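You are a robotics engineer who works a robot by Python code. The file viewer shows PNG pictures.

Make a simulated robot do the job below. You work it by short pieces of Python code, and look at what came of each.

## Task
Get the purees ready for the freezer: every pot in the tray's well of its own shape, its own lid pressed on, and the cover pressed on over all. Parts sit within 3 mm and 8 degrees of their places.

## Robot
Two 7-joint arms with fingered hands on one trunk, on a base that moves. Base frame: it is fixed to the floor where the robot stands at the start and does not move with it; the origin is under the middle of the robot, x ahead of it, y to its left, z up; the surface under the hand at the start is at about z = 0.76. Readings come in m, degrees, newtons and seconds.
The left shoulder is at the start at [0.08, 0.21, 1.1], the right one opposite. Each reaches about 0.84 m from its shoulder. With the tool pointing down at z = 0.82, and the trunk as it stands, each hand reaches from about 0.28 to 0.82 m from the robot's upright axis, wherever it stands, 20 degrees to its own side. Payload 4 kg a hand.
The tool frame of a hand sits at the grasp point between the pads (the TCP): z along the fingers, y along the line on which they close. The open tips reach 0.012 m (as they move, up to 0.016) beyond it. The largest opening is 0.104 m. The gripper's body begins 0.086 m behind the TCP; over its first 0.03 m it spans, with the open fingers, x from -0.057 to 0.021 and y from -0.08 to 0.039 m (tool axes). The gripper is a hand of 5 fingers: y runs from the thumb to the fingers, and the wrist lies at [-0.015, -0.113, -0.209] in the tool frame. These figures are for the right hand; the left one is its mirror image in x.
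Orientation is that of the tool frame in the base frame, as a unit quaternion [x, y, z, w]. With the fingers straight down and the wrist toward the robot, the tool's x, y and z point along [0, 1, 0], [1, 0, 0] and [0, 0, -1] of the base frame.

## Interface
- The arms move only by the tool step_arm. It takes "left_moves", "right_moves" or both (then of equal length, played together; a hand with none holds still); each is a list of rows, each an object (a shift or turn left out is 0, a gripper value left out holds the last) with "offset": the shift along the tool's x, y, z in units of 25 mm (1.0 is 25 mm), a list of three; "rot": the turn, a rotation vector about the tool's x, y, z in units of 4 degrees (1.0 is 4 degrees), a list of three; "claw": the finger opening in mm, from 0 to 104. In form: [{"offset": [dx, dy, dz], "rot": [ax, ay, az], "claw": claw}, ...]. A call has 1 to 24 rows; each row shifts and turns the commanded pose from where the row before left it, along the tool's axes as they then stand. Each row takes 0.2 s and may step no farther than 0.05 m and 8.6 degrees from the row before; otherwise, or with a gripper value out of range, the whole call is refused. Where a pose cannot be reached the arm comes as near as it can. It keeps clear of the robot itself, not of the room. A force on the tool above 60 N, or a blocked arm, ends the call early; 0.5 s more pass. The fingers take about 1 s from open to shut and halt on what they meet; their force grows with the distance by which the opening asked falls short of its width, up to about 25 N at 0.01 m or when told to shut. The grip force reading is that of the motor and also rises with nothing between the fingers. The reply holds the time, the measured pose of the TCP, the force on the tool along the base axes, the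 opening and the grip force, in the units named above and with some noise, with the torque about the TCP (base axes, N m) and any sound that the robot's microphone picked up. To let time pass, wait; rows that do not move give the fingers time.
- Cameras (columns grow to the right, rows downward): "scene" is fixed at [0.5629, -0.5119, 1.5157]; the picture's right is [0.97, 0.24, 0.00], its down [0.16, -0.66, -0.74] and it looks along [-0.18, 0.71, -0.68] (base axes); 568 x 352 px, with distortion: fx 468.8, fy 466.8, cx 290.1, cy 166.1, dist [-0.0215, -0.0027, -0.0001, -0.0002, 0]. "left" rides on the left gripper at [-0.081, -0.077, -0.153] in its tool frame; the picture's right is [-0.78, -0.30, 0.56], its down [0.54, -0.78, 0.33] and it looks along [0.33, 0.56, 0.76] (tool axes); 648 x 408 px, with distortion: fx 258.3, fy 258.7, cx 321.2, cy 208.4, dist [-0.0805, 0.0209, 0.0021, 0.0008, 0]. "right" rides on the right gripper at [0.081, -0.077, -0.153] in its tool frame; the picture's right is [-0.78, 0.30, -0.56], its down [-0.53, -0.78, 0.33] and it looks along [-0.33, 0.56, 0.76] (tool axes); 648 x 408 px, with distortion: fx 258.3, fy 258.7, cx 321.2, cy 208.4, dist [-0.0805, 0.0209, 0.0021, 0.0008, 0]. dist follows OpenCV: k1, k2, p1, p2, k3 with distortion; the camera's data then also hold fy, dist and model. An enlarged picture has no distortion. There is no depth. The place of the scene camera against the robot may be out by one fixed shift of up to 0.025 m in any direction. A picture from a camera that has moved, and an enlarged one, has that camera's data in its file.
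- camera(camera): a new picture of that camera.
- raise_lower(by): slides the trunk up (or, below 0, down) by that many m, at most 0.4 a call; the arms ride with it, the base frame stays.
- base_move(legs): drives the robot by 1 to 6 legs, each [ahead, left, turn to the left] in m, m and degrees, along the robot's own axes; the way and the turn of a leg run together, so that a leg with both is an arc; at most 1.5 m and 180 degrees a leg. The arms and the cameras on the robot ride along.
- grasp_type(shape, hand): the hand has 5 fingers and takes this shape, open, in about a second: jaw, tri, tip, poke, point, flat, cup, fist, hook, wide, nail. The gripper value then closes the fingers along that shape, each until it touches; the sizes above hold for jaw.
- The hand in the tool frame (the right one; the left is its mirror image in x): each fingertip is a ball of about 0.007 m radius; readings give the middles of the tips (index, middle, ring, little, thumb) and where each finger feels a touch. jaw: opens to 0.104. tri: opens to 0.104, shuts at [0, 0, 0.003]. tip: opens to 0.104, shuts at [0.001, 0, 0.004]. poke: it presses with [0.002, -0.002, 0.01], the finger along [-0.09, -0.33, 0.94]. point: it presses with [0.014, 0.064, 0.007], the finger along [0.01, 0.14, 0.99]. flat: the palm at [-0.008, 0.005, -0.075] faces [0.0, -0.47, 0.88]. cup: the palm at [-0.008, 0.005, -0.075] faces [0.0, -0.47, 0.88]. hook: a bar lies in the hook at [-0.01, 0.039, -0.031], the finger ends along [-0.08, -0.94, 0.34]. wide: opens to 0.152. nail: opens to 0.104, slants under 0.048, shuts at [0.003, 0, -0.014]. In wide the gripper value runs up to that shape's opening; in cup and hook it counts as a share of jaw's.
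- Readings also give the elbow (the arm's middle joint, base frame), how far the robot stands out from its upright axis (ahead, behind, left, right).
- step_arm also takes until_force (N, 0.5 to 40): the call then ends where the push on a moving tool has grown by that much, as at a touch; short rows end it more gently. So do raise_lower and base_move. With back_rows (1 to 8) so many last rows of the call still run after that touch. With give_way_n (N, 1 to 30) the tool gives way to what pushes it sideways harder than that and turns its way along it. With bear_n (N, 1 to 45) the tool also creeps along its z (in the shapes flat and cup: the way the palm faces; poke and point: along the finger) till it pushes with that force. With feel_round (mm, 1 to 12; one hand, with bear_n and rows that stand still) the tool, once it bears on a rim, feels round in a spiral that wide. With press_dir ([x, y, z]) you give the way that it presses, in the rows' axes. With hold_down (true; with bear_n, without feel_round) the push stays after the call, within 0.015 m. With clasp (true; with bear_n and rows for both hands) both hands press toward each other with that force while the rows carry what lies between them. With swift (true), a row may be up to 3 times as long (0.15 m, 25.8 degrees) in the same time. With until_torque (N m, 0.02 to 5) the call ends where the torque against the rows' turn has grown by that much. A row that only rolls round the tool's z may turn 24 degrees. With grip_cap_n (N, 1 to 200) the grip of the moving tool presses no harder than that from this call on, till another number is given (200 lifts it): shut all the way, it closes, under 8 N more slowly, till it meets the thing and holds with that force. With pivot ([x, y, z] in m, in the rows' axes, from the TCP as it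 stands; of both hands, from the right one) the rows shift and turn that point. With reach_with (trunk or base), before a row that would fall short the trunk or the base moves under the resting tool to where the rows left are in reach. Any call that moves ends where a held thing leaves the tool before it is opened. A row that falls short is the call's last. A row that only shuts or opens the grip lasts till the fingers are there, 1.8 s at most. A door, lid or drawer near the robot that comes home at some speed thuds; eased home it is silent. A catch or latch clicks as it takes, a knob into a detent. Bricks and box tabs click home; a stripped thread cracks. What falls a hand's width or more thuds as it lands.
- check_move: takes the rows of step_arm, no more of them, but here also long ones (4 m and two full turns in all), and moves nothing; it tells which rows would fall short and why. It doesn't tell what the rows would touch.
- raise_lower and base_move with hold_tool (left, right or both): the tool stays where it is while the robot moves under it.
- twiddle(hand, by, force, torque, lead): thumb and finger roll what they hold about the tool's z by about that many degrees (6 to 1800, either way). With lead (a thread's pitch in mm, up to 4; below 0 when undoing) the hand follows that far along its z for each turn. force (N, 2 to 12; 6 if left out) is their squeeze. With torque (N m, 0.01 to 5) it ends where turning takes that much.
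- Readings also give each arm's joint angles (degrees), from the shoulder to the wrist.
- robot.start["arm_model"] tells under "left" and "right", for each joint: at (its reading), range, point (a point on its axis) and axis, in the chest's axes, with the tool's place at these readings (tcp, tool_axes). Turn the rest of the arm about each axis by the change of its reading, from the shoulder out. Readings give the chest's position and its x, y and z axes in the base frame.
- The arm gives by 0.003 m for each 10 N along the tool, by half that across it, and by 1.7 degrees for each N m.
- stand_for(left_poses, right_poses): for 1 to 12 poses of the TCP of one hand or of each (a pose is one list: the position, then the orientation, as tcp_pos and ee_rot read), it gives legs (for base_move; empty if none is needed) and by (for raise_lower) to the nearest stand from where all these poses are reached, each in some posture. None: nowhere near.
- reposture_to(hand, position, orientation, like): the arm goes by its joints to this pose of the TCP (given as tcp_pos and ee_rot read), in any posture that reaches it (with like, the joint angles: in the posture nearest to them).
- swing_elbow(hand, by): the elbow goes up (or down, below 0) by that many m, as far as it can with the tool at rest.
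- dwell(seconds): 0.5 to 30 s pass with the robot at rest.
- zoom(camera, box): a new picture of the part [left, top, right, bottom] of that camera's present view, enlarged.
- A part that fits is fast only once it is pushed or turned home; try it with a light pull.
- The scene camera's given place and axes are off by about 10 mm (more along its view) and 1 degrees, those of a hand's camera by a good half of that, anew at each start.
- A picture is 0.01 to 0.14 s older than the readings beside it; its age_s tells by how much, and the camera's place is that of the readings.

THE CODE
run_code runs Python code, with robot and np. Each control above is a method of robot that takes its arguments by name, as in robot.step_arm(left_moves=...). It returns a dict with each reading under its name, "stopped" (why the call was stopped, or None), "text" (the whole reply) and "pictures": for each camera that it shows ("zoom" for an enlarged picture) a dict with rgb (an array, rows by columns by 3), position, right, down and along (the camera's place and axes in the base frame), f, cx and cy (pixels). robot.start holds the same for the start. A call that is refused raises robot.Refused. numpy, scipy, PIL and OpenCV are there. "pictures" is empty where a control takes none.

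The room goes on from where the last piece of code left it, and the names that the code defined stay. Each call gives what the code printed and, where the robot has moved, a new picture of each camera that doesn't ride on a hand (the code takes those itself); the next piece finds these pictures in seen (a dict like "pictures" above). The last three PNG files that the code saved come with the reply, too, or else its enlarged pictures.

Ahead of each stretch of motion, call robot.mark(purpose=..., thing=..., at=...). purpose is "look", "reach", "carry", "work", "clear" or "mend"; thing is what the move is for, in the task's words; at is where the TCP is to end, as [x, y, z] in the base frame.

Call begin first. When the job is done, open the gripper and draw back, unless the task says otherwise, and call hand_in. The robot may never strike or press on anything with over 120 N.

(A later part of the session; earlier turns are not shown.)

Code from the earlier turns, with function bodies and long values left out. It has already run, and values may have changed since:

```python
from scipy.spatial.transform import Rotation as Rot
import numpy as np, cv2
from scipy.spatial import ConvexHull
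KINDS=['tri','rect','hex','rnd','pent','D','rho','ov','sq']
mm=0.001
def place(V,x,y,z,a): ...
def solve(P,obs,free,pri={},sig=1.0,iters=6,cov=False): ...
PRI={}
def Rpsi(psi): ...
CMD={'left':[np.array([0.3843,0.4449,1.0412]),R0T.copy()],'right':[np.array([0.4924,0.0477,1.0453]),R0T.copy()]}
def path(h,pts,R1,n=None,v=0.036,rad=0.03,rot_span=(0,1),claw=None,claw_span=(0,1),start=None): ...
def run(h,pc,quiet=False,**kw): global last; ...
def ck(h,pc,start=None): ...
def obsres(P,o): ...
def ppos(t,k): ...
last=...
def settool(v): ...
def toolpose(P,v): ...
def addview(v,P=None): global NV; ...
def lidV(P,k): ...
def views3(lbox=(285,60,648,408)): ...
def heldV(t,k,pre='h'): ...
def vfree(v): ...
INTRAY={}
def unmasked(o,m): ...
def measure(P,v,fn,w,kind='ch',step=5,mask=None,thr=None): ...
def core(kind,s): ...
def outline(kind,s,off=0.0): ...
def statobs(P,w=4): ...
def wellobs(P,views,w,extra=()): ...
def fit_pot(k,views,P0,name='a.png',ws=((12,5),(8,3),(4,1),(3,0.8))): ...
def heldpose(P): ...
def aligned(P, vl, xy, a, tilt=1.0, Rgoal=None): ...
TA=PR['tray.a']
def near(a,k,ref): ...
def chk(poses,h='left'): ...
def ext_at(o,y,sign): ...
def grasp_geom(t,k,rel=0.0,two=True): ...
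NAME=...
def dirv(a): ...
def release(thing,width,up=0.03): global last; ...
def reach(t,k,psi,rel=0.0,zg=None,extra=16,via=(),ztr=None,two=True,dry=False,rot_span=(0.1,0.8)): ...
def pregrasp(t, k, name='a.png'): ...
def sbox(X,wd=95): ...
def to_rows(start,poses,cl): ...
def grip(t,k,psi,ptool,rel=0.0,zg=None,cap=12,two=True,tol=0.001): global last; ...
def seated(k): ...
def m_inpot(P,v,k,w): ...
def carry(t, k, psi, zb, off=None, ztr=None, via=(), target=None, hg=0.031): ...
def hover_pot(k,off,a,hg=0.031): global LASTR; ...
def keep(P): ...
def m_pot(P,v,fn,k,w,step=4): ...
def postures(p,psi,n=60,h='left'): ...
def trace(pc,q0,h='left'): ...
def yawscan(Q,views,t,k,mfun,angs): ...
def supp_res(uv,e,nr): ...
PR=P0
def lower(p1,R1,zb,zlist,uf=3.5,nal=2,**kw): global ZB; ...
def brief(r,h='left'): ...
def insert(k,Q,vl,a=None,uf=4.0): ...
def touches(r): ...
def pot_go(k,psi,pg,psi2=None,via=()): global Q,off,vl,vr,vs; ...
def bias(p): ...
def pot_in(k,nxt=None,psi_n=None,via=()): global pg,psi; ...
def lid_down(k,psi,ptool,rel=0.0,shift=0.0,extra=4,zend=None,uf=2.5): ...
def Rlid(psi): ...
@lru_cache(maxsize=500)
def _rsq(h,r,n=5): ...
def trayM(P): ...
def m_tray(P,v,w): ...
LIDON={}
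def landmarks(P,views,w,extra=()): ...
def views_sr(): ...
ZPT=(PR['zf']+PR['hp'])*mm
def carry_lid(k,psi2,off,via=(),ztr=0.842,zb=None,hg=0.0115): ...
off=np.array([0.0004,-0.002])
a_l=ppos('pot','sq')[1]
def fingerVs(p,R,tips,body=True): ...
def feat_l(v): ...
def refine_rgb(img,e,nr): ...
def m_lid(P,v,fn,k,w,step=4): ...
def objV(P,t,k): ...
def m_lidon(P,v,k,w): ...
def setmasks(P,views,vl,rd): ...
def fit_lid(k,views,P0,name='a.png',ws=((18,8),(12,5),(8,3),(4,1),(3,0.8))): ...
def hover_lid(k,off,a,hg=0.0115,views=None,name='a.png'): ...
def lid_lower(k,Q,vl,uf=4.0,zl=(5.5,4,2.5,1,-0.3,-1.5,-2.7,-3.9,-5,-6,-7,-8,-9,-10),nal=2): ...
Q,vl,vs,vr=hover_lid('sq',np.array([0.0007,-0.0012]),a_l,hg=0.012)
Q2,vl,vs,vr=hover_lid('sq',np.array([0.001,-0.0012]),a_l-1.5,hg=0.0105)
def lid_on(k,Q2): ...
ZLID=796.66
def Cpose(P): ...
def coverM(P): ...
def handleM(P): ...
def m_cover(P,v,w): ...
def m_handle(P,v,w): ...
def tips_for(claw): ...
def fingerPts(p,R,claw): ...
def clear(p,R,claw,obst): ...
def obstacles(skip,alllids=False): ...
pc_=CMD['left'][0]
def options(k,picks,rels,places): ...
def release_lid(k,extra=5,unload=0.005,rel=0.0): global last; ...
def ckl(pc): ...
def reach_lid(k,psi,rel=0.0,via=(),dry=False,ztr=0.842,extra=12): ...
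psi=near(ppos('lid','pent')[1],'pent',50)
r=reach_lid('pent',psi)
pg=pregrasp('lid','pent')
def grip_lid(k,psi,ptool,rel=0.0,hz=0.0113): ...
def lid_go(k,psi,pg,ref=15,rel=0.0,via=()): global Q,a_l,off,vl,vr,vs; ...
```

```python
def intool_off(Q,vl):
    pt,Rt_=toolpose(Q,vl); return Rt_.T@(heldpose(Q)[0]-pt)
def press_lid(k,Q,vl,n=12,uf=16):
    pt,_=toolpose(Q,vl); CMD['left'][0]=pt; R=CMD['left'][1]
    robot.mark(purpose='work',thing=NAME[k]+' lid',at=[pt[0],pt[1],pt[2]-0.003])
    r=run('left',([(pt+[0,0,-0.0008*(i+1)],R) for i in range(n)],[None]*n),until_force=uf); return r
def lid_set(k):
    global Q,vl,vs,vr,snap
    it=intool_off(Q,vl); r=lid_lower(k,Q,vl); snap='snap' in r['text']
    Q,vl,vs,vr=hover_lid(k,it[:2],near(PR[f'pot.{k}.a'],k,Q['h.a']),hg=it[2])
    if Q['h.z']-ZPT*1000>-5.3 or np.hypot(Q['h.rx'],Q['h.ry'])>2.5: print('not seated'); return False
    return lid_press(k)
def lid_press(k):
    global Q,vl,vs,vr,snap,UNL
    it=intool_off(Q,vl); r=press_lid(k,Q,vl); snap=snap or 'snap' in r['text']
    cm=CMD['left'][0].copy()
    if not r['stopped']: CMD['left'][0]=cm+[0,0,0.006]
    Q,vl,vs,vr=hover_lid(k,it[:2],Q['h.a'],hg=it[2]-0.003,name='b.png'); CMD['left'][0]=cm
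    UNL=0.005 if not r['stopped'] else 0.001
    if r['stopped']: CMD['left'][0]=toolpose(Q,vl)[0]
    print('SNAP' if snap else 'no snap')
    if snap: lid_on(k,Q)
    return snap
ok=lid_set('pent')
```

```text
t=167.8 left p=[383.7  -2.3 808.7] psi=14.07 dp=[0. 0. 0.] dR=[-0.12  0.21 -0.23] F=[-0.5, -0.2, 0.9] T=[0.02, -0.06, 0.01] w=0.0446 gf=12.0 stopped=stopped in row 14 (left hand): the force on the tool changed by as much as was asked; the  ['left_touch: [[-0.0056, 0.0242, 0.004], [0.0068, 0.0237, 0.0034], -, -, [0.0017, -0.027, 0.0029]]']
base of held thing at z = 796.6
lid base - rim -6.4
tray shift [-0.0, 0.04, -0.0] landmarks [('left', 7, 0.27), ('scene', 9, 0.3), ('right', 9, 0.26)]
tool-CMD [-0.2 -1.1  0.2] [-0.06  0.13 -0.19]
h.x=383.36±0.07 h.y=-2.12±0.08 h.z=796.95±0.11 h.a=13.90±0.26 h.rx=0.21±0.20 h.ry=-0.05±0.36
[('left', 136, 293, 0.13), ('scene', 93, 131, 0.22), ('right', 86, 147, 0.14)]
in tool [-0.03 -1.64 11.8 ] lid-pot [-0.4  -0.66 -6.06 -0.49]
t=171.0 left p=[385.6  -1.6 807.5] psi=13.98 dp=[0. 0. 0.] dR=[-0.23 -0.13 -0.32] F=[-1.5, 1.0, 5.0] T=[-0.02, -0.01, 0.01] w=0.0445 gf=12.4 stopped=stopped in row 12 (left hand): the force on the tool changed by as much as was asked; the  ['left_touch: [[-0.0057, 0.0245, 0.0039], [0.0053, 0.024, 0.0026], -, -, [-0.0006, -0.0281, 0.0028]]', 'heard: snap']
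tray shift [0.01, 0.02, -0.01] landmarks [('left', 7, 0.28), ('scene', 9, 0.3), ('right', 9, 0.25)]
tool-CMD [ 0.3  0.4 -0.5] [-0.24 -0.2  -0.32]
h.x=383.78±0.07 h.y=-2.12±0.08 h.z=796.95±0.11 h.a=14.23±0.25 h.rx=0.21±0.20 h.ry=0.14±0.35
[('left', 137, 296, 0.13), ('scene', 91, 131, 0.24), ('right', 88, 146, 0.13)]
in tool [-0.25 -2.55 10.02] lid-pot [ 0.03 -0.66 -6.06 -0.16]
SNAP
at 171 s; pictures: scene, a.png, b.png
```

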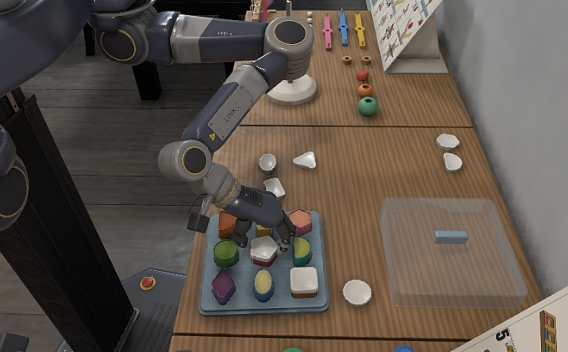

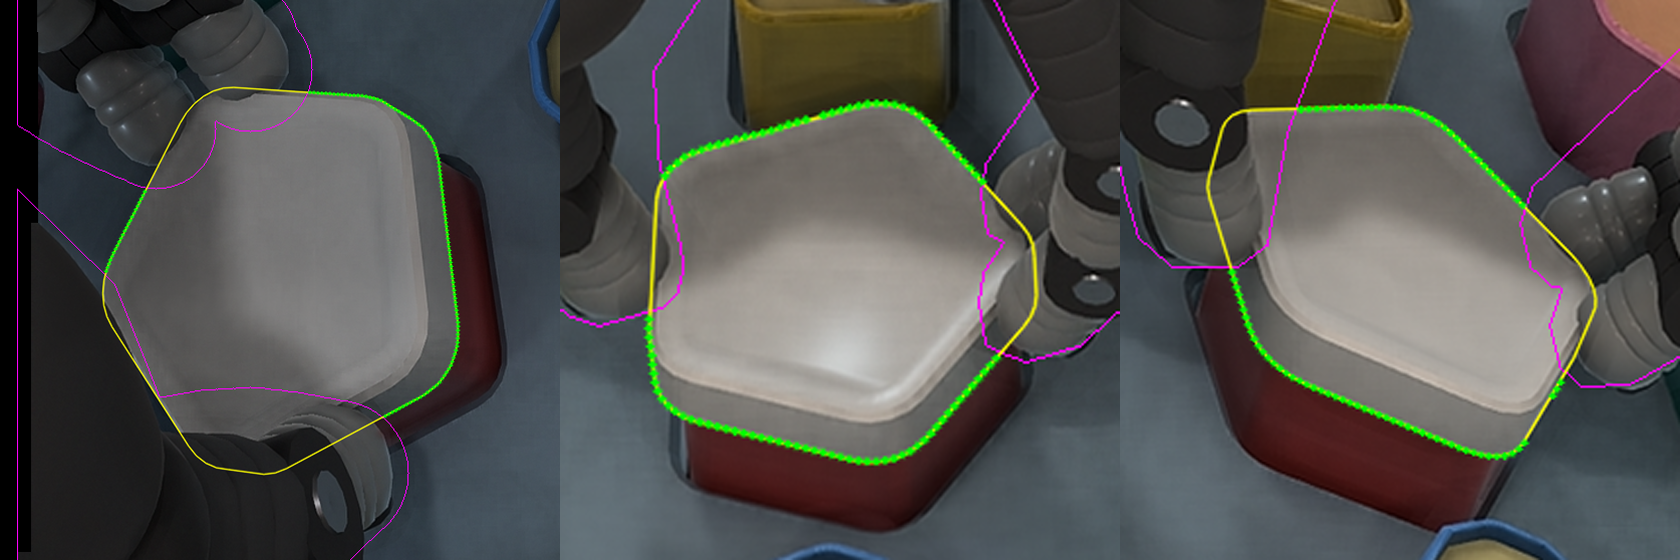

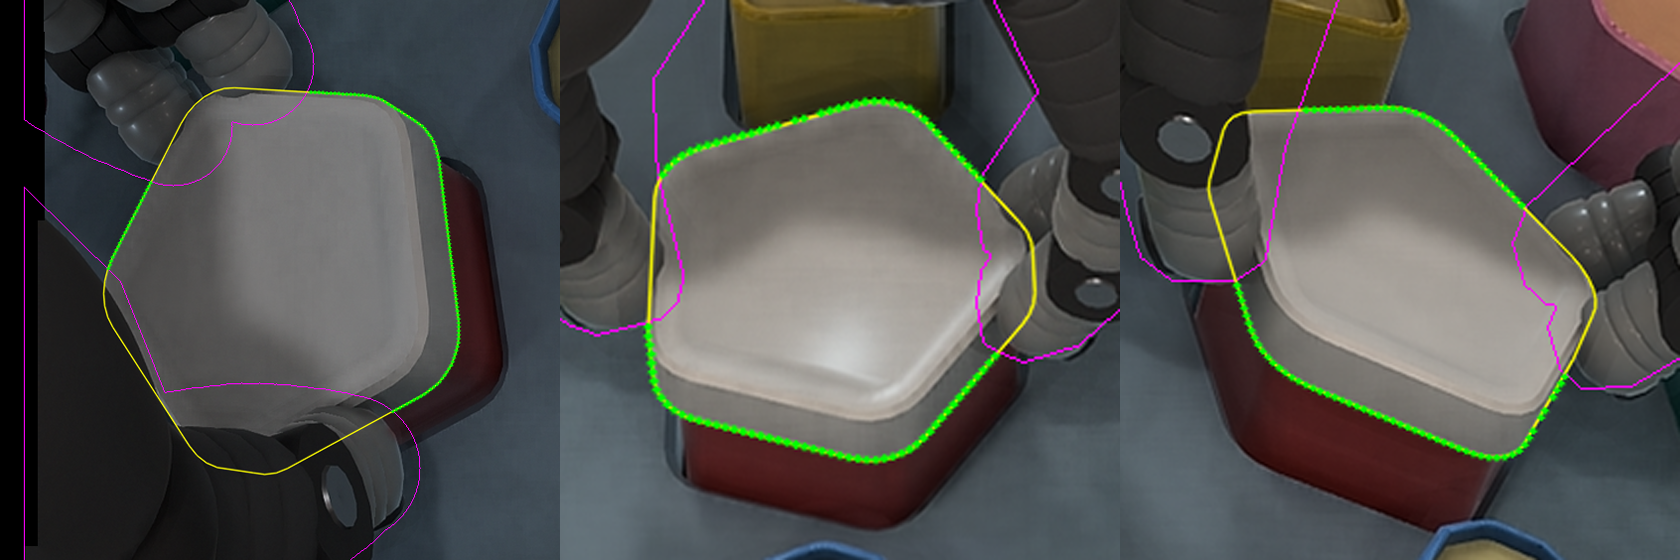

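```python
def next_lid(prev,k,refp,ref=15,rel=0.0,via=(),via2=(),prel=0.0):
    global psi,pg
    release_lid(prev,unload=UNL,rel=prel)
    psi=near(ppos('lid',k)[1]+rel,k,refp)
    r=reach_lid(k,psi,rel,via=via)
    if r is None or r['stopped']: return False
    pg=pregrasp('lid',k,'c.png')
    if np.linalg.norm(pg-CMD['left'][0])>0.005: print('hand is off'); return False
    return lid_go(k,psi,pg,ref,rel,via2)
next_lid('pent','D',8)
```

```text
t=171.9 left p=[386.1  -3.  805.7] psi=14.07 dp=[ 0.2 -1.8 -2.3] dR=[-0.24 -0.13 -0.23] F=[0.2, 0.1, 0.6] T=[-0.04, -0.01, 0.04] w=0.0515 gf=0.1 stopped= []
19 every row is in reach least clearance (22.4, 'lid.pent')
t=176.5 left p=[745.6 358.2 774.6] psi=7.54 dp=[-0.8 -1.8 -3.1] dR=[-0.16 -0.09 -0.29] F=[-0.9, 0.7, 0.2] T=[0.03, -0.03, -0.02] w=0.0494 gf=0.1 stopped= []
elbow [0.3262, 0.3634, 1.0474] [28.1, 78.8, -94.9, 25.2, 84.8, -39.6, 7.9]
in tool frame [ 1.3 -1.1 14.1] tool-CMD [-0.4 -1.3 -3.4] n 165 0.48
t=178.5 left p=[746.1 359.5 772.9] psi=7.71 dp=[-0.5 -0.5  1.4] dR=[-0.16 -0.09 -0.13] F=[0.1, 0.5, 0.1] T=[-0.01, -0.01, 0.01] w=0.0355 gf=12.5 stopped= ['left_mean force: [0.19, 0.15, 0.06]', 'left_touch: [[-0.0085, 0.0205, 0.0041], [0.008, 0.0207, 0.003], -, -, [-0.0003, -0.0178, 0.0039]]']
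[[-0.0091, 0.0247, 0.0039], [0.0076, 0.0261, 0.003], [0.0242, -0.0073, -0.0614], [0.0356, -0.0072, -0.0665], [-0.0004, -0.0244, 0.0019]]
19 every row is in reach
t=183.3 left p=[455.8  18.  825.5] psi=15.12 dp=[1.  0.9 3. ] dR=[-0.33 -0.05 -0.1 ] F=[-0.6, -0.7, 0.5] T=[0.02, 0.0, 0.01] w=0.0351 gf=12.2 stopped= ['left_touch: [[-0.0078, 0.0195, 0.0035], [0.0081, 0.0189, 0.0028], -, -, [-0.0009, -0.0184, 0.0033]]']
elbow [0.3699, 0.2909, 1.1087] [12.3, 91.0, -105.0, 104.9, 50.7, -89.0, 113.3] [[-0.0091, 0.0247, 0.0039], [0.0088, 0.0236, 0.0028], [0.0247, -0.0039, -0.0666], [0.0374, -0.0061, -0.0706], [-0.0008, -0.0242, 0.0031]]
tray shift [-0.03, -0.16, 0.06] landmarks [('left', 5, 0.32), ('scene', 9, 0.46), ('right', 10, 0.25)]
tool-CMD [0.  0.6 1.8] [-0.37 -0.1  -0.03]
h.x=454.81±0.11 h.y=17.61±0.10 h.z=812.38±0.15 h.a=16.44±0.36 h.rx=0.09±0.26 h.ry=0.16±0.66
[('left', 111, 286, 0.3), ('scene', 76, 125, 0.31), ('right', 53, 127, 0.18)]
in tool [-0.   -0.23 11.91] lid-pot [2.04 0.59 9.38 0.96]
at 183 s; pictures: scene, c.png, a.png
```

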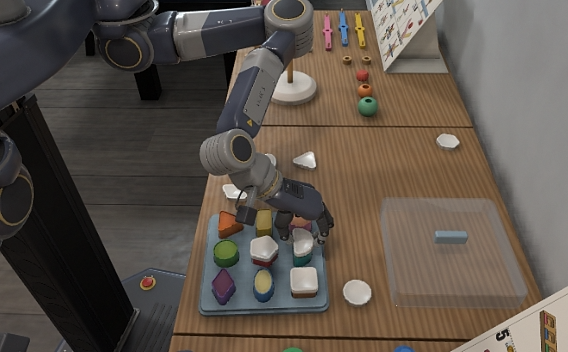

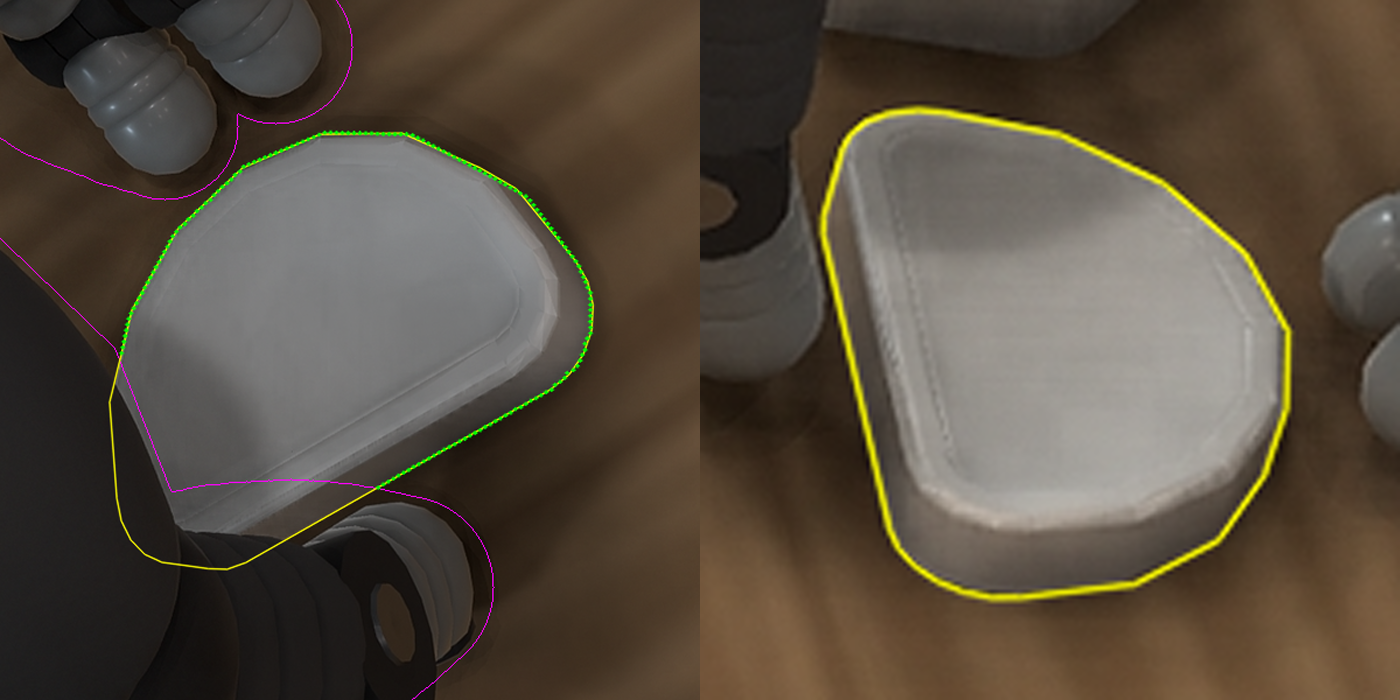

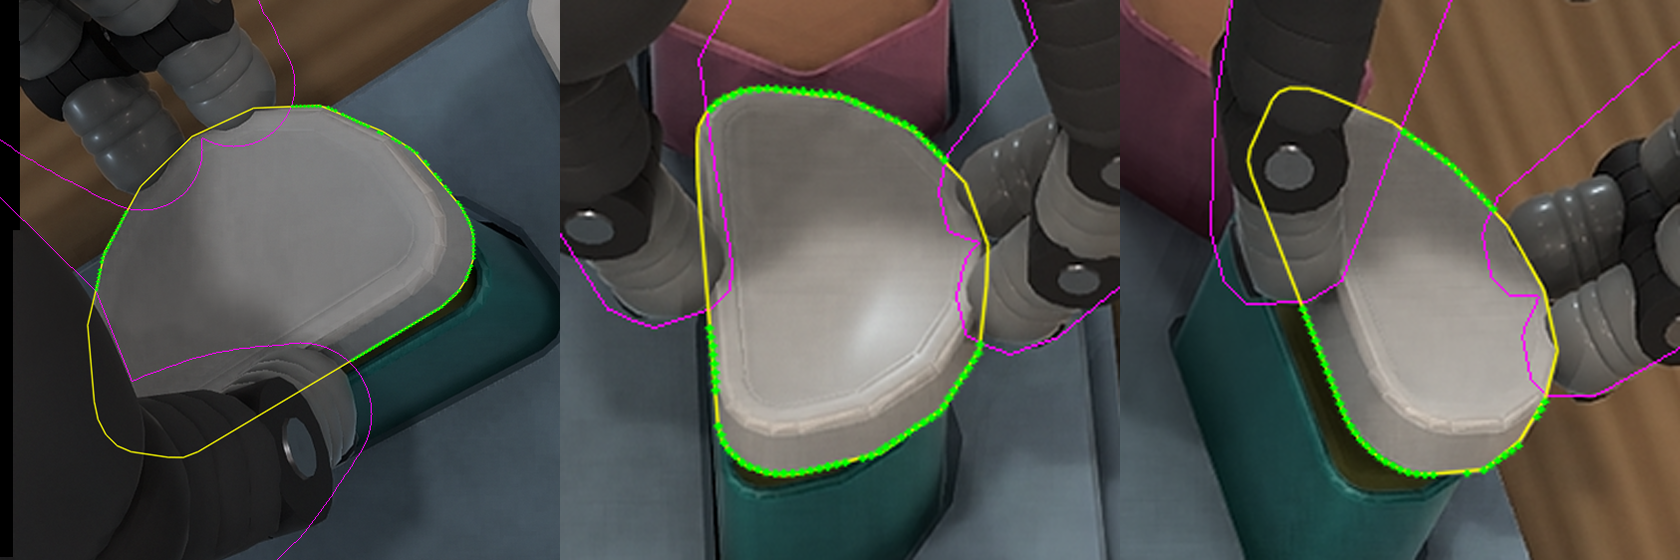

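```python
def hover_lid(k,off,a,hg=0.0115,views=None,name='a.png'):
    vl,vs,vr=views or views3(); P=dict(PR); addview(vl,P); addview(vr,P); settool(vl)
    p,R=CMD['left']; c0=p+R@np.r_[off,hg]
    P.update({'h.x':c0[0]*1000,'h.y':c0[1]*1000,'h.z':c0[2]*1000,'h.a':a,'h.rx':0.,'h.ry':0.})
    hv=heldV('lid',k)(P); pri=dict(PRI); setmasks(P,(vl,vs,vr),vl,last)
    for n in('tray.x','tray.y','tray.a'): pri[n]=(PR[n],0.4)
    potf=[f'pot.{j}.{c}' for j in INTRAY if j not in LIDON for c in 'xya']
    for j in LIDON:
        for c,s_ in zip('xyza',(0.4,0.4,0.15,0.8)): potf.append(f'lid.{j}.{c}'); pri[f'lid.{j}.{c}']=(PR[f'lid.{j}.{c}'],s_)
    for ww,sg in((14,6),(8,3),(4,1),(4,0.8)):
        ob=landmarks(P,(vl,vs,vr),ww,[hv])
        P=solve(P,ob,vfree(vl)+vfree(vr)+(['tray.x','tray.y','tray.a']+potf if ww<5 else []),pri,sg,4)
    print('tray shift',[round(float(P[n]-PR[n]),2) for n in('tray.x','tray.y','tray.a')],'landmarks',[(c,len([o for o in ob if o['v']['cam']==c]),float(np.median(np.abs(np.concatenate([obsres(P,o) for o in ob if o['v']['cam']==c]+[[0]]))).round(2))) for c in('left','scene','right')])
    pt,Rt_=toolpose(P,vl); print('tool-CMD',((pt-p)*1000).round(1),np.degrees(Rot.from_matrix(Rt_@R.T).as_rotvec()).round(2))
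    for j,c in enumerate('xyz'): P['h.'+c]+=(pt-p)[j]*1000
    setmasks(P,(vl,vs,vr),vl,last)
    P=fit_lid(k,(vl,vs,vr),P,name)
    ph,_=heldpose(P); print('in tool',(Rt_.T@(ph-pt)*1000).round(2),'lid-pot',np.round([P['h.x']-P[f'pot.{k}.x'],P['h.y']-P[f'pot.{k}.y'],P['h.z']-ZPT*1000,P['h.a']-near(P[f'pot.{k}.a'],k,P['h.a'])],2))
    return P,vl,vs,vr
def lid_press(k):
    global Q,vl,vs,vr,snap,UNL
    it=intool_off(Q,vl); keep(Q); r=press_lid(k,Q,vl); snap=snap or 'snap' in r['text']
    cm=CMD['left'][0].copy()
    if not r['stopped']: CMD['left'][0]=cm+[0,0,0.006]
    Q,vl,vs,vr=hover_lid(k,it[:2],Q['h.a'],hg=it[2]-0.003,name='b.png'); CMD['left'][0]=cm
    UNL=0.0055
    if r['stopped']: UNL=max(0,r['left_force'][2])*0.0004; CMD['left'][0]=toolpose(Q,vl)[0]-[0,0,UNL]
    print('SNAP' if snap else 'no snap')
    if snap: lid_on(k,Q)
    return snap
Q,vl,vs,vr=hover_lid('D',off,a_l,views=(vl,vs,vr))
ok=lid_set('D')
```

```text
tray shift [-0.14, 0.07, -0.01] landmarks [('left', 5, 0.21), ('scene', 9, 0.17), ('right', 10, 0.2)]
tool-CMD [-0.1  0.6  1.8] [-0.29 -0.08 -0.1 ]
h.x=454.77±0.11 h.y=17.69±0.10 h.z=812.34±0.15 h.a=16.26±0.37 h.rx=0.14±0.25 h.ry=0.08±0.66
[('left', 115, 286, 0.32), ('scene', 76, 125, 0.35), ('right', 57, 127, 0.27)]
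in tool [-0.   -0.16 12.  ] lid-pot [2.14 0.6  9.33 0.77]
t=186.5 left p=[452.1  16.8 809.9] psi=14.22 dp=[0. 0. 0.] dR=[-0.08  0.18 -0.22] F=[0.3, 0.0, 1.5] T=[-0.04, 0.03, 0.02] w=0.0335 gf=11.6 stopped=stopped in row 13 (left hand): the force on the tool changed by as much as was asked; the  ['left_touch: [[-0.0076, 0.0202, 0.0039], [0.0079, 0.0189, 0.003], -, -, [0.0002, -0.0185, 0.0032]]']
base of held thing at z = 797.3
lid base - rim -5.7
tray shift [0.02, -0.06, -0.0] landmarks [('left', 5, 0.19), ('scene', 8, 0.17), ('right', 9, 0.2)]
tool-CMD [-0.4  0.1 -0.2] [-0.03  0.13 -0.27]
h.x=452.16±0.11 h.y=17.44±0.11 h.z=796.89±0.15 h.a=14.93±0.35 h.rx=0.40±0.26 h.ry=-0.32±0.64
[('left', 114, 286, 0.29), ('scene', 80, 124, 0.24), ('right', 61, 125, 0.21)]
in tool [ 0.19 -0.12 12.2 ] lid-pot [-0.48  0.35 -6.12 -0.42]
t=189.4 left p=[452.9  17.6 805.7] psi=14.22 dp=[0.8 0.4 6.2] dR=[-0.18 -0.32 -0.22] F=[-0.2, -0.3, 15.3] T=[0.0, -0.02, 0.0] w=0.0357 gf=11.3 stopped= ['left_touch: [[-0.008, 0.0195, 0.0027], [0.007, 0.0187, 0.0022], -, -, [0.0003, -0.0192, 0.0031]]', 'heard: snap']
tray shift [0.02, -0.02, 0.0] landmarks [('left', 5, 0.2), ('scene', 8, 0.16), ('right', 9, 0.2)]
tool-CMD [ 0.4  0.1 -0. ] [-0.16 -0.33 -0.29]
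h.x=452.40±0.11 h.y=17.41±0.11 h.z=796.75±0.15 h.a=14.27±0.36 h.rx=0.25±0.27 h.ry=0.14±0.65
[('left', 111, 289, 0.36), ('scene', 77, 124, 0.28), ('right', 57, 124, 0.26)]
in tool [ 0.1  -0.31  8.7 ] lid-pot [-0.24  0.31 -6.26 -1.08]
SNAP
at 189 s; pictures: scene, a.png, b.png
```

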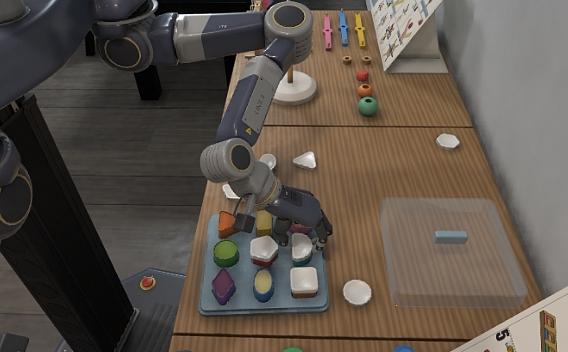

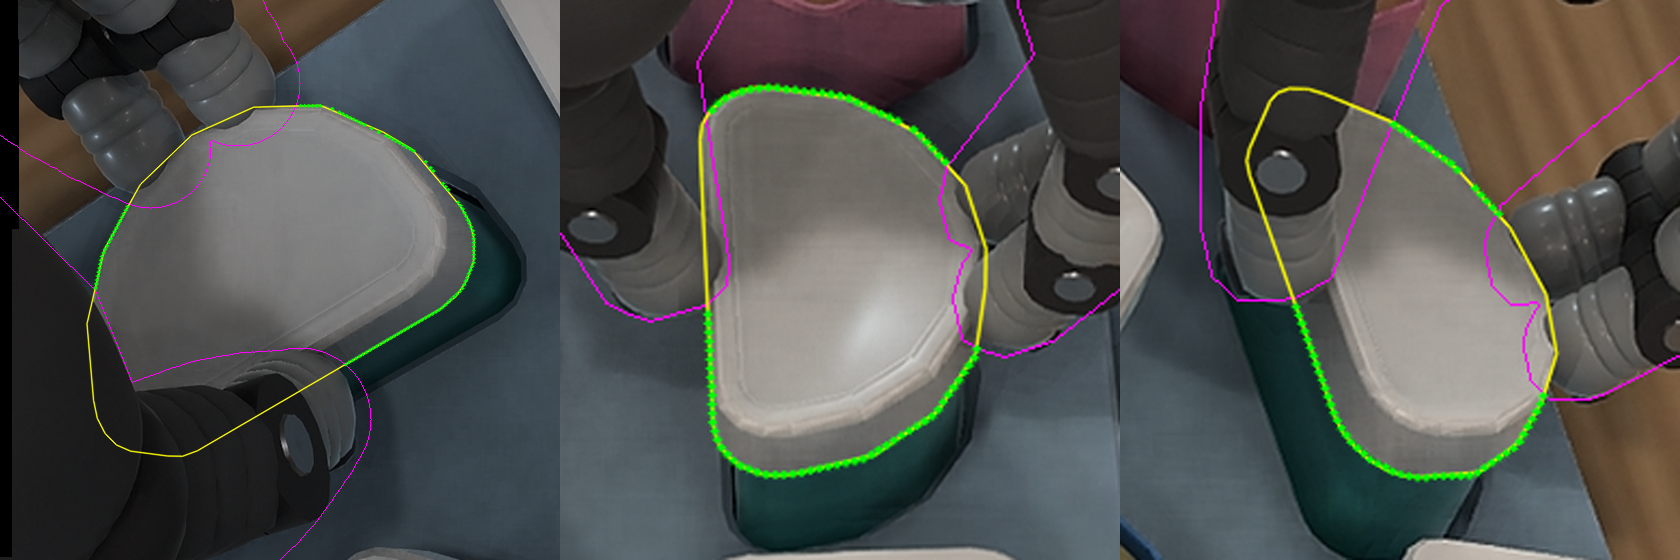

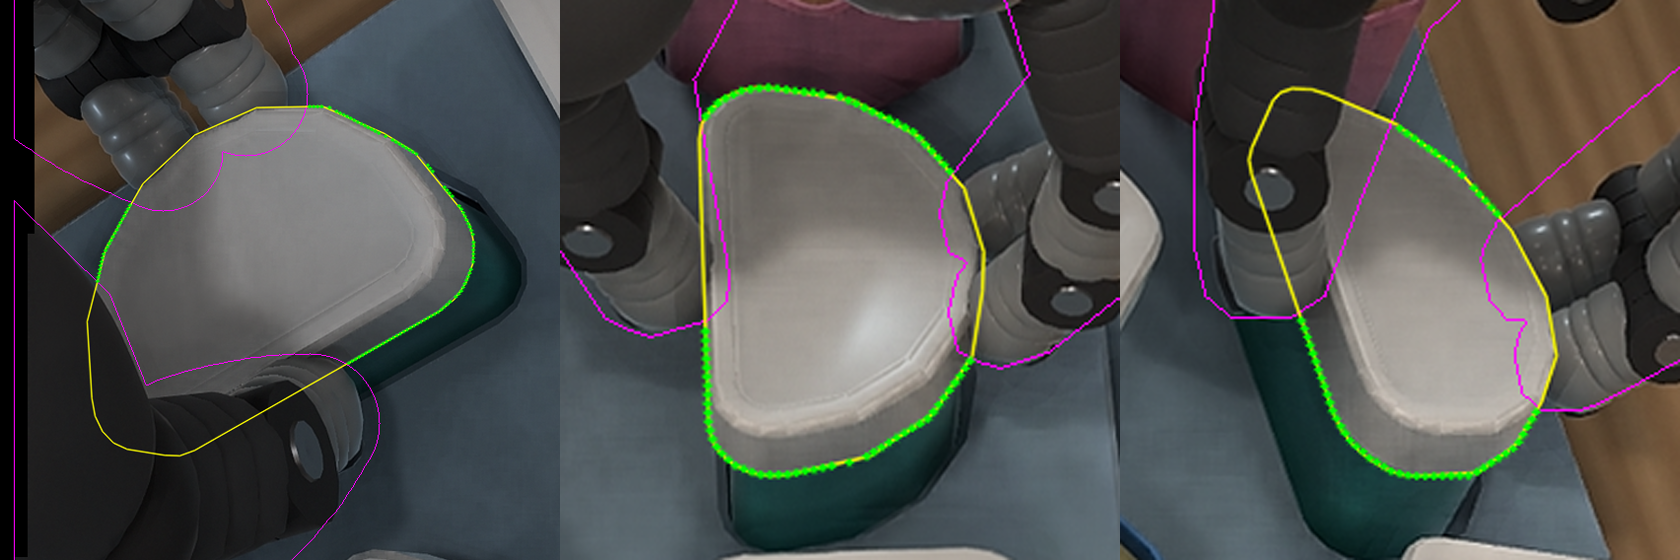

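```python
next_lid('D','rnd',-45,ref=-30)
```

```text
t=190.1 left p=[451.4  18.9 804.5] psi=14.13 dp=[-0.7  1.7 -0.5] dR=[ 0.1   0.04 -0.31] F=[0.5, 0.2, 0.9] T=[-0.01, -0.03, -0.01] w=0.0395 gf=0.0 stopped= []
15 every row is in reach least clearance (15.4, 'lid.D')
t=193.7 left p=[567.2 -37.3 777.8] psi=-44.72 dp=[ 0.1 -0.4  0.1] dR=[ 0.08 -0.05 -0.2 ] F=[0.0, 0.3, 0.1] T=[-0.02, 0.01, 0.0] w=0.0649 gf=0.1 stopped= []
elbow [0.3648, 0.3154, 1.0683] [16.9, 82.7, -104.9, 74.6, 71.7, -37.1, 23.3]
in tool frame [ 0.2  0.8 17.3] tool-CMD [-0.7  0.4 -0.2] n 199 0.34
t=195.1 left p=[567.2 -37.5 771.7] psi=-44.82 dp=[-0.1 -0.5  0.2] dR=[-0.01  0.16 -0.31] F=[0.3, 0.2, 2.8] T=[0.09, 0.13, 0.01] w=0.0456 gf=12.3 stopped= ['left_mean force: [-0.73, 0.92, 3.3]', 'left_touch: [[-0.0071, 0.0247, 0.0032], [0.0082, 0.0246, 0.0034], -, -, [0.0003, -0.0273, 0.0043]]']
[[-0.008, 0.0296, 0.0036], [0.0094, 0.0301, 0.004], [0.024, -0.007, -0.061], [0.0357, -0.008, -0.0672], [0.0002, -0.0305, 0.0027]]
13 every row is in reach
t=198.2 left p=[315.5 -19.9 822.1] psi=-30.76 dp=[ 2.  -0.2 -0.4] dR=[-0.26  0.19 -0.27] F=[-0.3, 0.0, -0.7] T=[0.0, 0.01, -0.02] w=0.0457 gf=12.2 stopped= ['left_touch: [[-0.007, 0.0254, 0.004], [0.0087, 0.0253, 0.0036], -, -, [0.0011, -0.0265, 0.0036]]']
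elbow [0.3604, 0.3141, 1.0886] [16.6, 87.8, -108.1, 129.9, 37.0, -76.6, 93.5] [[-0.0079, 0.0299, 0.0043], [0.009, 0.03, 0.0025], [0.0244, -0.004, -0.0664], [0.0375, -0.0051, -0.0712], [0.0002, -0.0305, 0.0027]]
tray shift [0.06, -0.06, 0.0] landmarks [('left', 5, 0.22), ('scene', 9, 0.16), ('right', 9, 0.19)]
tool-CMD [ 1.9  0.1 -0.7] [-0.37  0.14 -0.29]
h.x=316.41±0.05 h.y=-19.05±0.05 h.z=809.90±0.07 h.a=-31.94±0.47 h.rx=-0.03±0.20 h.ry=0.07±0.20
[('left', 134, 279, 0.12), ('scene', 49, 128, 0.26), ('right', 125, 171, 0.17)]
in tool [ 1.09  0.27 11.94] lid-pot [ 2.85  0.29  6.89 -1.54]
at 198 s; pictures: scene, c.png, a.png
```

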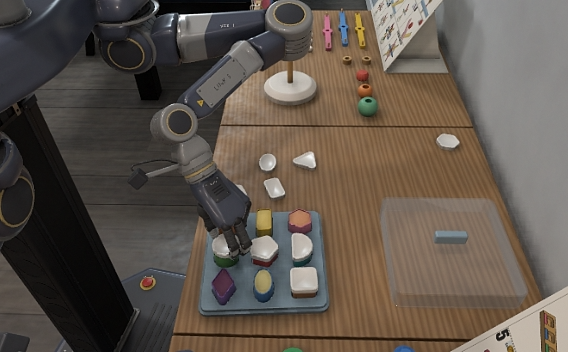

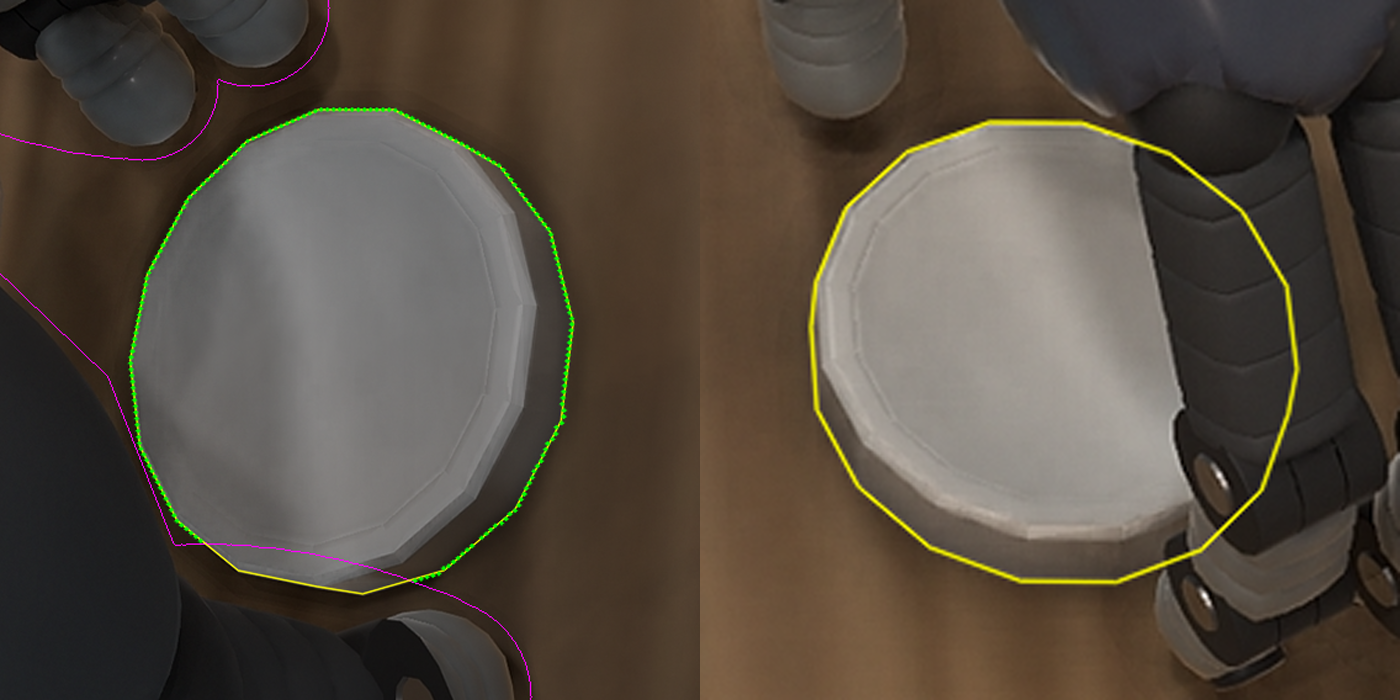

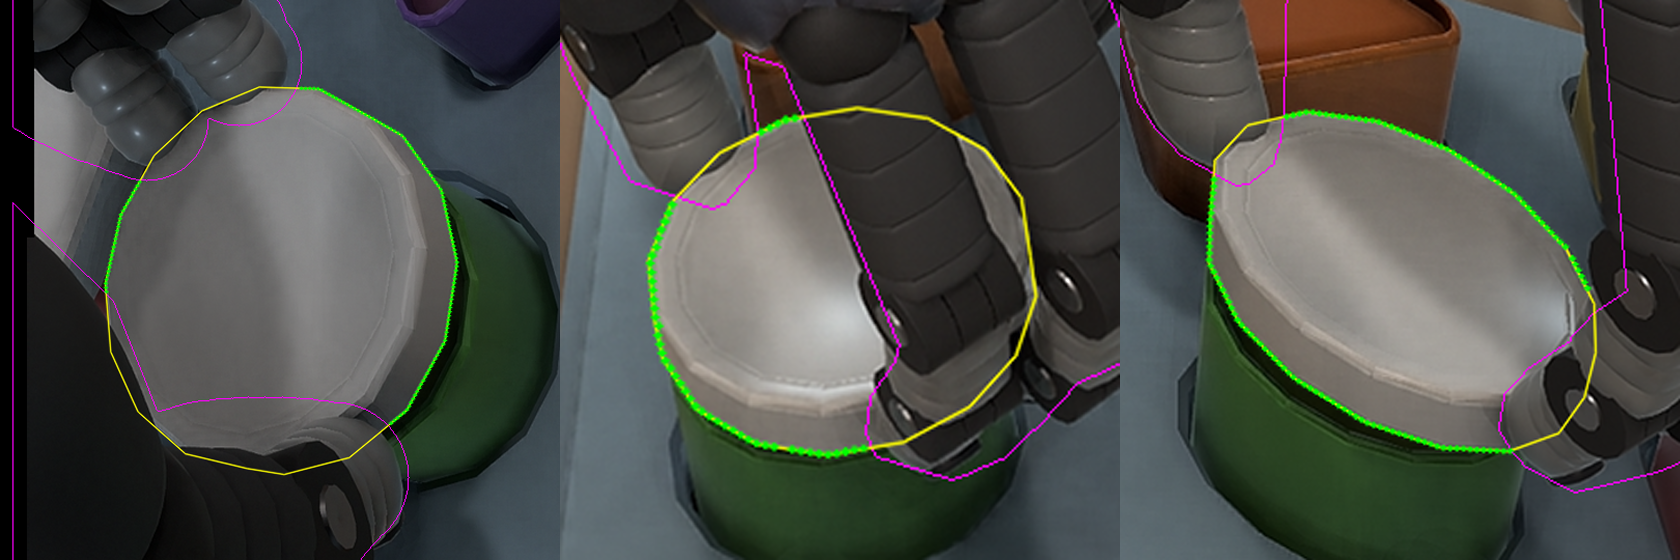

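```python
ok=lid_set('rnd')
```

```text
t=201.3 left p=[311.8 -19.6 808.3] psi=-29.07 dp=[0. 0. 0.] dR=[-0.13 -0.05 -0.11] F=[0.2, -2.6, 1.1] T=[-0.05, -0.01, 0.02] w=0.0454 gf=12.1 stopped=stopped in row 13 (left hand): the force on the tool changed by as much as was asked; the  ['left_touch: [[-0.0079, 0.0249, 0.0036], [0.0078, 0.0252, 0.0031], -, -, [0.0012, -0.0257, 0.0029]]']
base of held thing at z = 796.2
lid base - rim -6.8
tray shift [0.03, -0.04, -0.02] landmarks [('left', 5, 0.17), ('scene', 8, 0.16), ('right', 8, 0.19)]
tool-CMD [-0.1  0.7  0.5] [-0.17 -0.02 -0.1 ]
h.x=313.44±0.06 h.y=-18.92±0.06 h.z=796.96±0.08 h.a=-31.02±0.47 h.rx=0.10±0.22 h.ry=0.20±0.20
[('left', 129, 279, 0.14), ('scene', 49, 127, 0.23), ('right', 124, 168, 0.19)]
in tool [ 0.79  0.34 11.67] lid-pot [-0.01  0.22 -6.05 -0.59]
t=204.4 left p=[313.4 -21.2 804.3] psi=-29.07 dp=[ 0.9 -1.9  5.3] dR=[-0.37 -0.32 -0.11] F=[0.4, 0.6, 12.3] T=[-0.03, -0.01, 0.01] w=0.0454 gf=11.6 stopped= ['left_touch: [[-0.0064, 0.024, 0.0041], [0.0077, 0.0251, 0.0028], -, -, [0.0013, -0.026, 0.0031]]', 'heard: snap']
tray shift [-0.02, 0.03, 0.01] landmarks [('left', 5, 0.15), ('scene', 8, 0.15), ('right', 9, 0.2)]
tool-CMD [ 0.2 -1.3 -0.6] [-0.39 -0.33 -0.15]
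h.x=313.61±0.06 h.y=-19.11±0.06 h.z=796.91±0.08 h.a=-31.30±0.49 h.rx=0.26±0.22 h.ry=0.19±0.19
[('left', 123, 283, 0.07), ('scene', 46, 127, 0.13), ('right', 118, 168, 0.08)]
in tool [ 1.76 -0.21  7.46] lid-pot [ 0.15  0.02 -6.1  -0.87]
SNAP
at 204 s; pictures: scene, a.png, b.png
```

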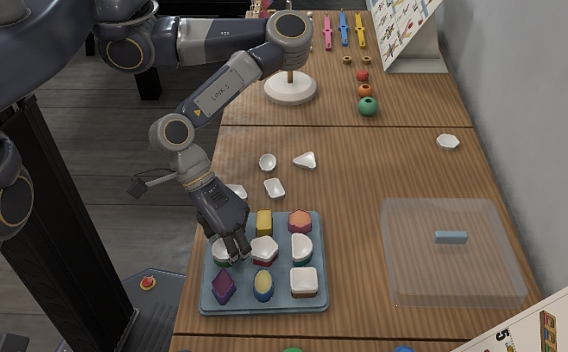

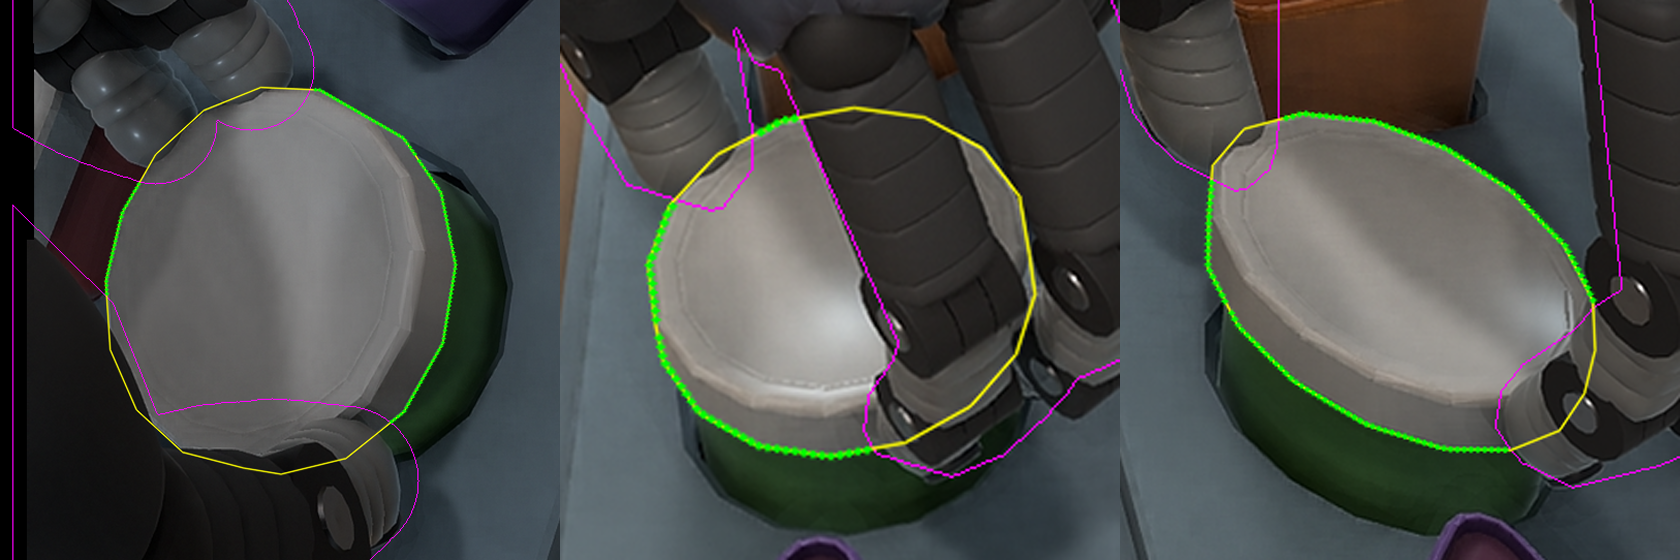

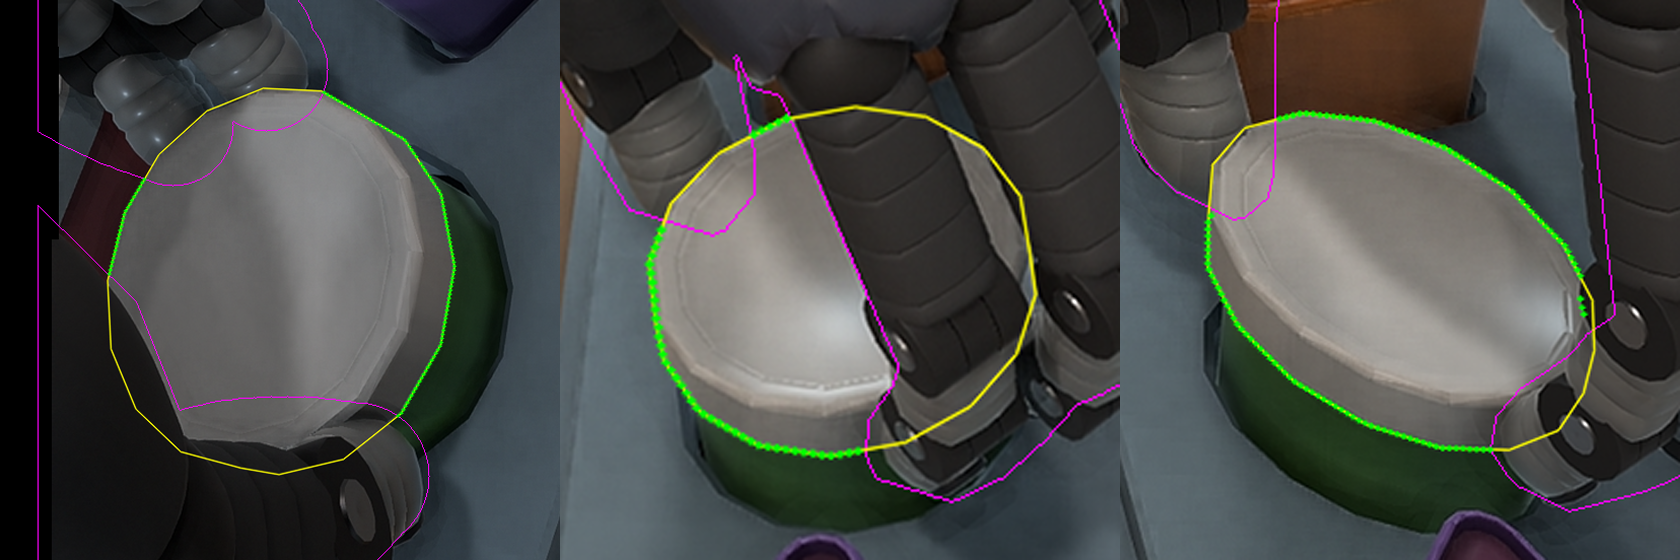

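```python
UNL=0.0045
next_lid('rnd','rect',33)
```

```text
t=205.3 left p=[311.8 -18.4 802.9] psi=-29.17 dp=[-0.7  0.9 -0.6] dR=[ 0.03 -0.09 -0.21] F=[0.7, -0.2, 0.6] T=[0.01, -0.02, 0.0] w=0.0533 gf=0.0 stopped= []
14 every row is in reach least clearance (20.5, 'lid.rho')
t=208.6 left p=[355.3 188.7 778.8] psi=33.03 dp=[ 0.3 -0.3  1.1] dR=[-0.23  0.05 -0.22] F=[0.9, 0.0, 0.8] T=[-0.01, 0.03, -0.02] w=0.0469 gf=0.1 stopped= []
elbow [0.2832, 0.429, 1.0551] [43.6, 80.9, -119.4, 131.4, 32.8, -98.7, 128.5]
in tool frame [ 0.9 -0.2 17.2] tool-CMD [-0.1 -1.1 -0.3] n 171 0.13
t=209.9 left p=[355.5 189.4 771.4] psi=32.87 dp=[ 0.3  0.3 -0.1] dR=[-0.22  0.3  -0.38] F=[-1.5, -1.0, 3.4] T=[-0.08, 0.11, -0.03] w=0.0331 gf=11.5 stopped= ['left_mean force: [-0.21, -0.02, 4.87]', 'left_touch: [[-0.0084, 0.0186, 0.0037], [0.0095, 0.0168, 0.0038], -, -, [-0.0012, -0.023, 0.007]]']
[[-0.0086, 0.0236, 0.0035], [0.0095, 0.0231, 0.0036], [0.0251, -0.0065, -0.0561], [0.0368, -0.0081, -0.0639], [-0.0001, -0.0249, 0.0028]]
9 every row is in reach
t=212.2 left p=[365.3  68.8 823.6] psi=14.38 dp=[-1.1  0.8  1.1] dR=[-0.27  0.2  -0.18] F=[-0.7, -0.4, 0.4] T=[-0.02, 0.03, 0.03] w=0.0322 gf=12.4 stopped= ['left_touch: [[-0.0078, 0.0179, 0.0035], [0.0094, 0.0178, 0.0046], -, -, [-0.0002, -0.0178, 0.0033]]']
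elbow [0.3567, 0.3308, 1.0854] [20.1, 87.2, -106.5, 126.1, 45.7, -99.3, 122.8] [[-0.0086, 0.0236, 0.0035], [0.0093, 0.0224, 0.0039], [0.0246, -0.0041, -0.0659], [0.0369, -0.0047, -0.0708], [-0.0002, -0.0223, 0.0024]]
tray shift [-0.01, 0.01, 0.04] landmarks [('left', 10, 0.2), ('scene', 10, 0.16), ('right', 10, 0.18)]
tool-CMD [-0.2  0.9  1.5] [-0.3   0.22 -0.16]
h.x=366.46±0.07 h.y=69.19±0.07 h.z=812.53±0.11 h.a=15.80±0.20 h.rx=-0.46±0.17 h.ry=-0.68±0.44
[('left', 120, 299, 0.14), ('scene', 81, 121, 0.19), ('right', 83, 151, 0.1)]
in tool [ 0.24  0.07 11.43] lid-pot [1.34 1.06 9.52 1.34]
at 212 s; pictures: scene, c.png, a.png
```

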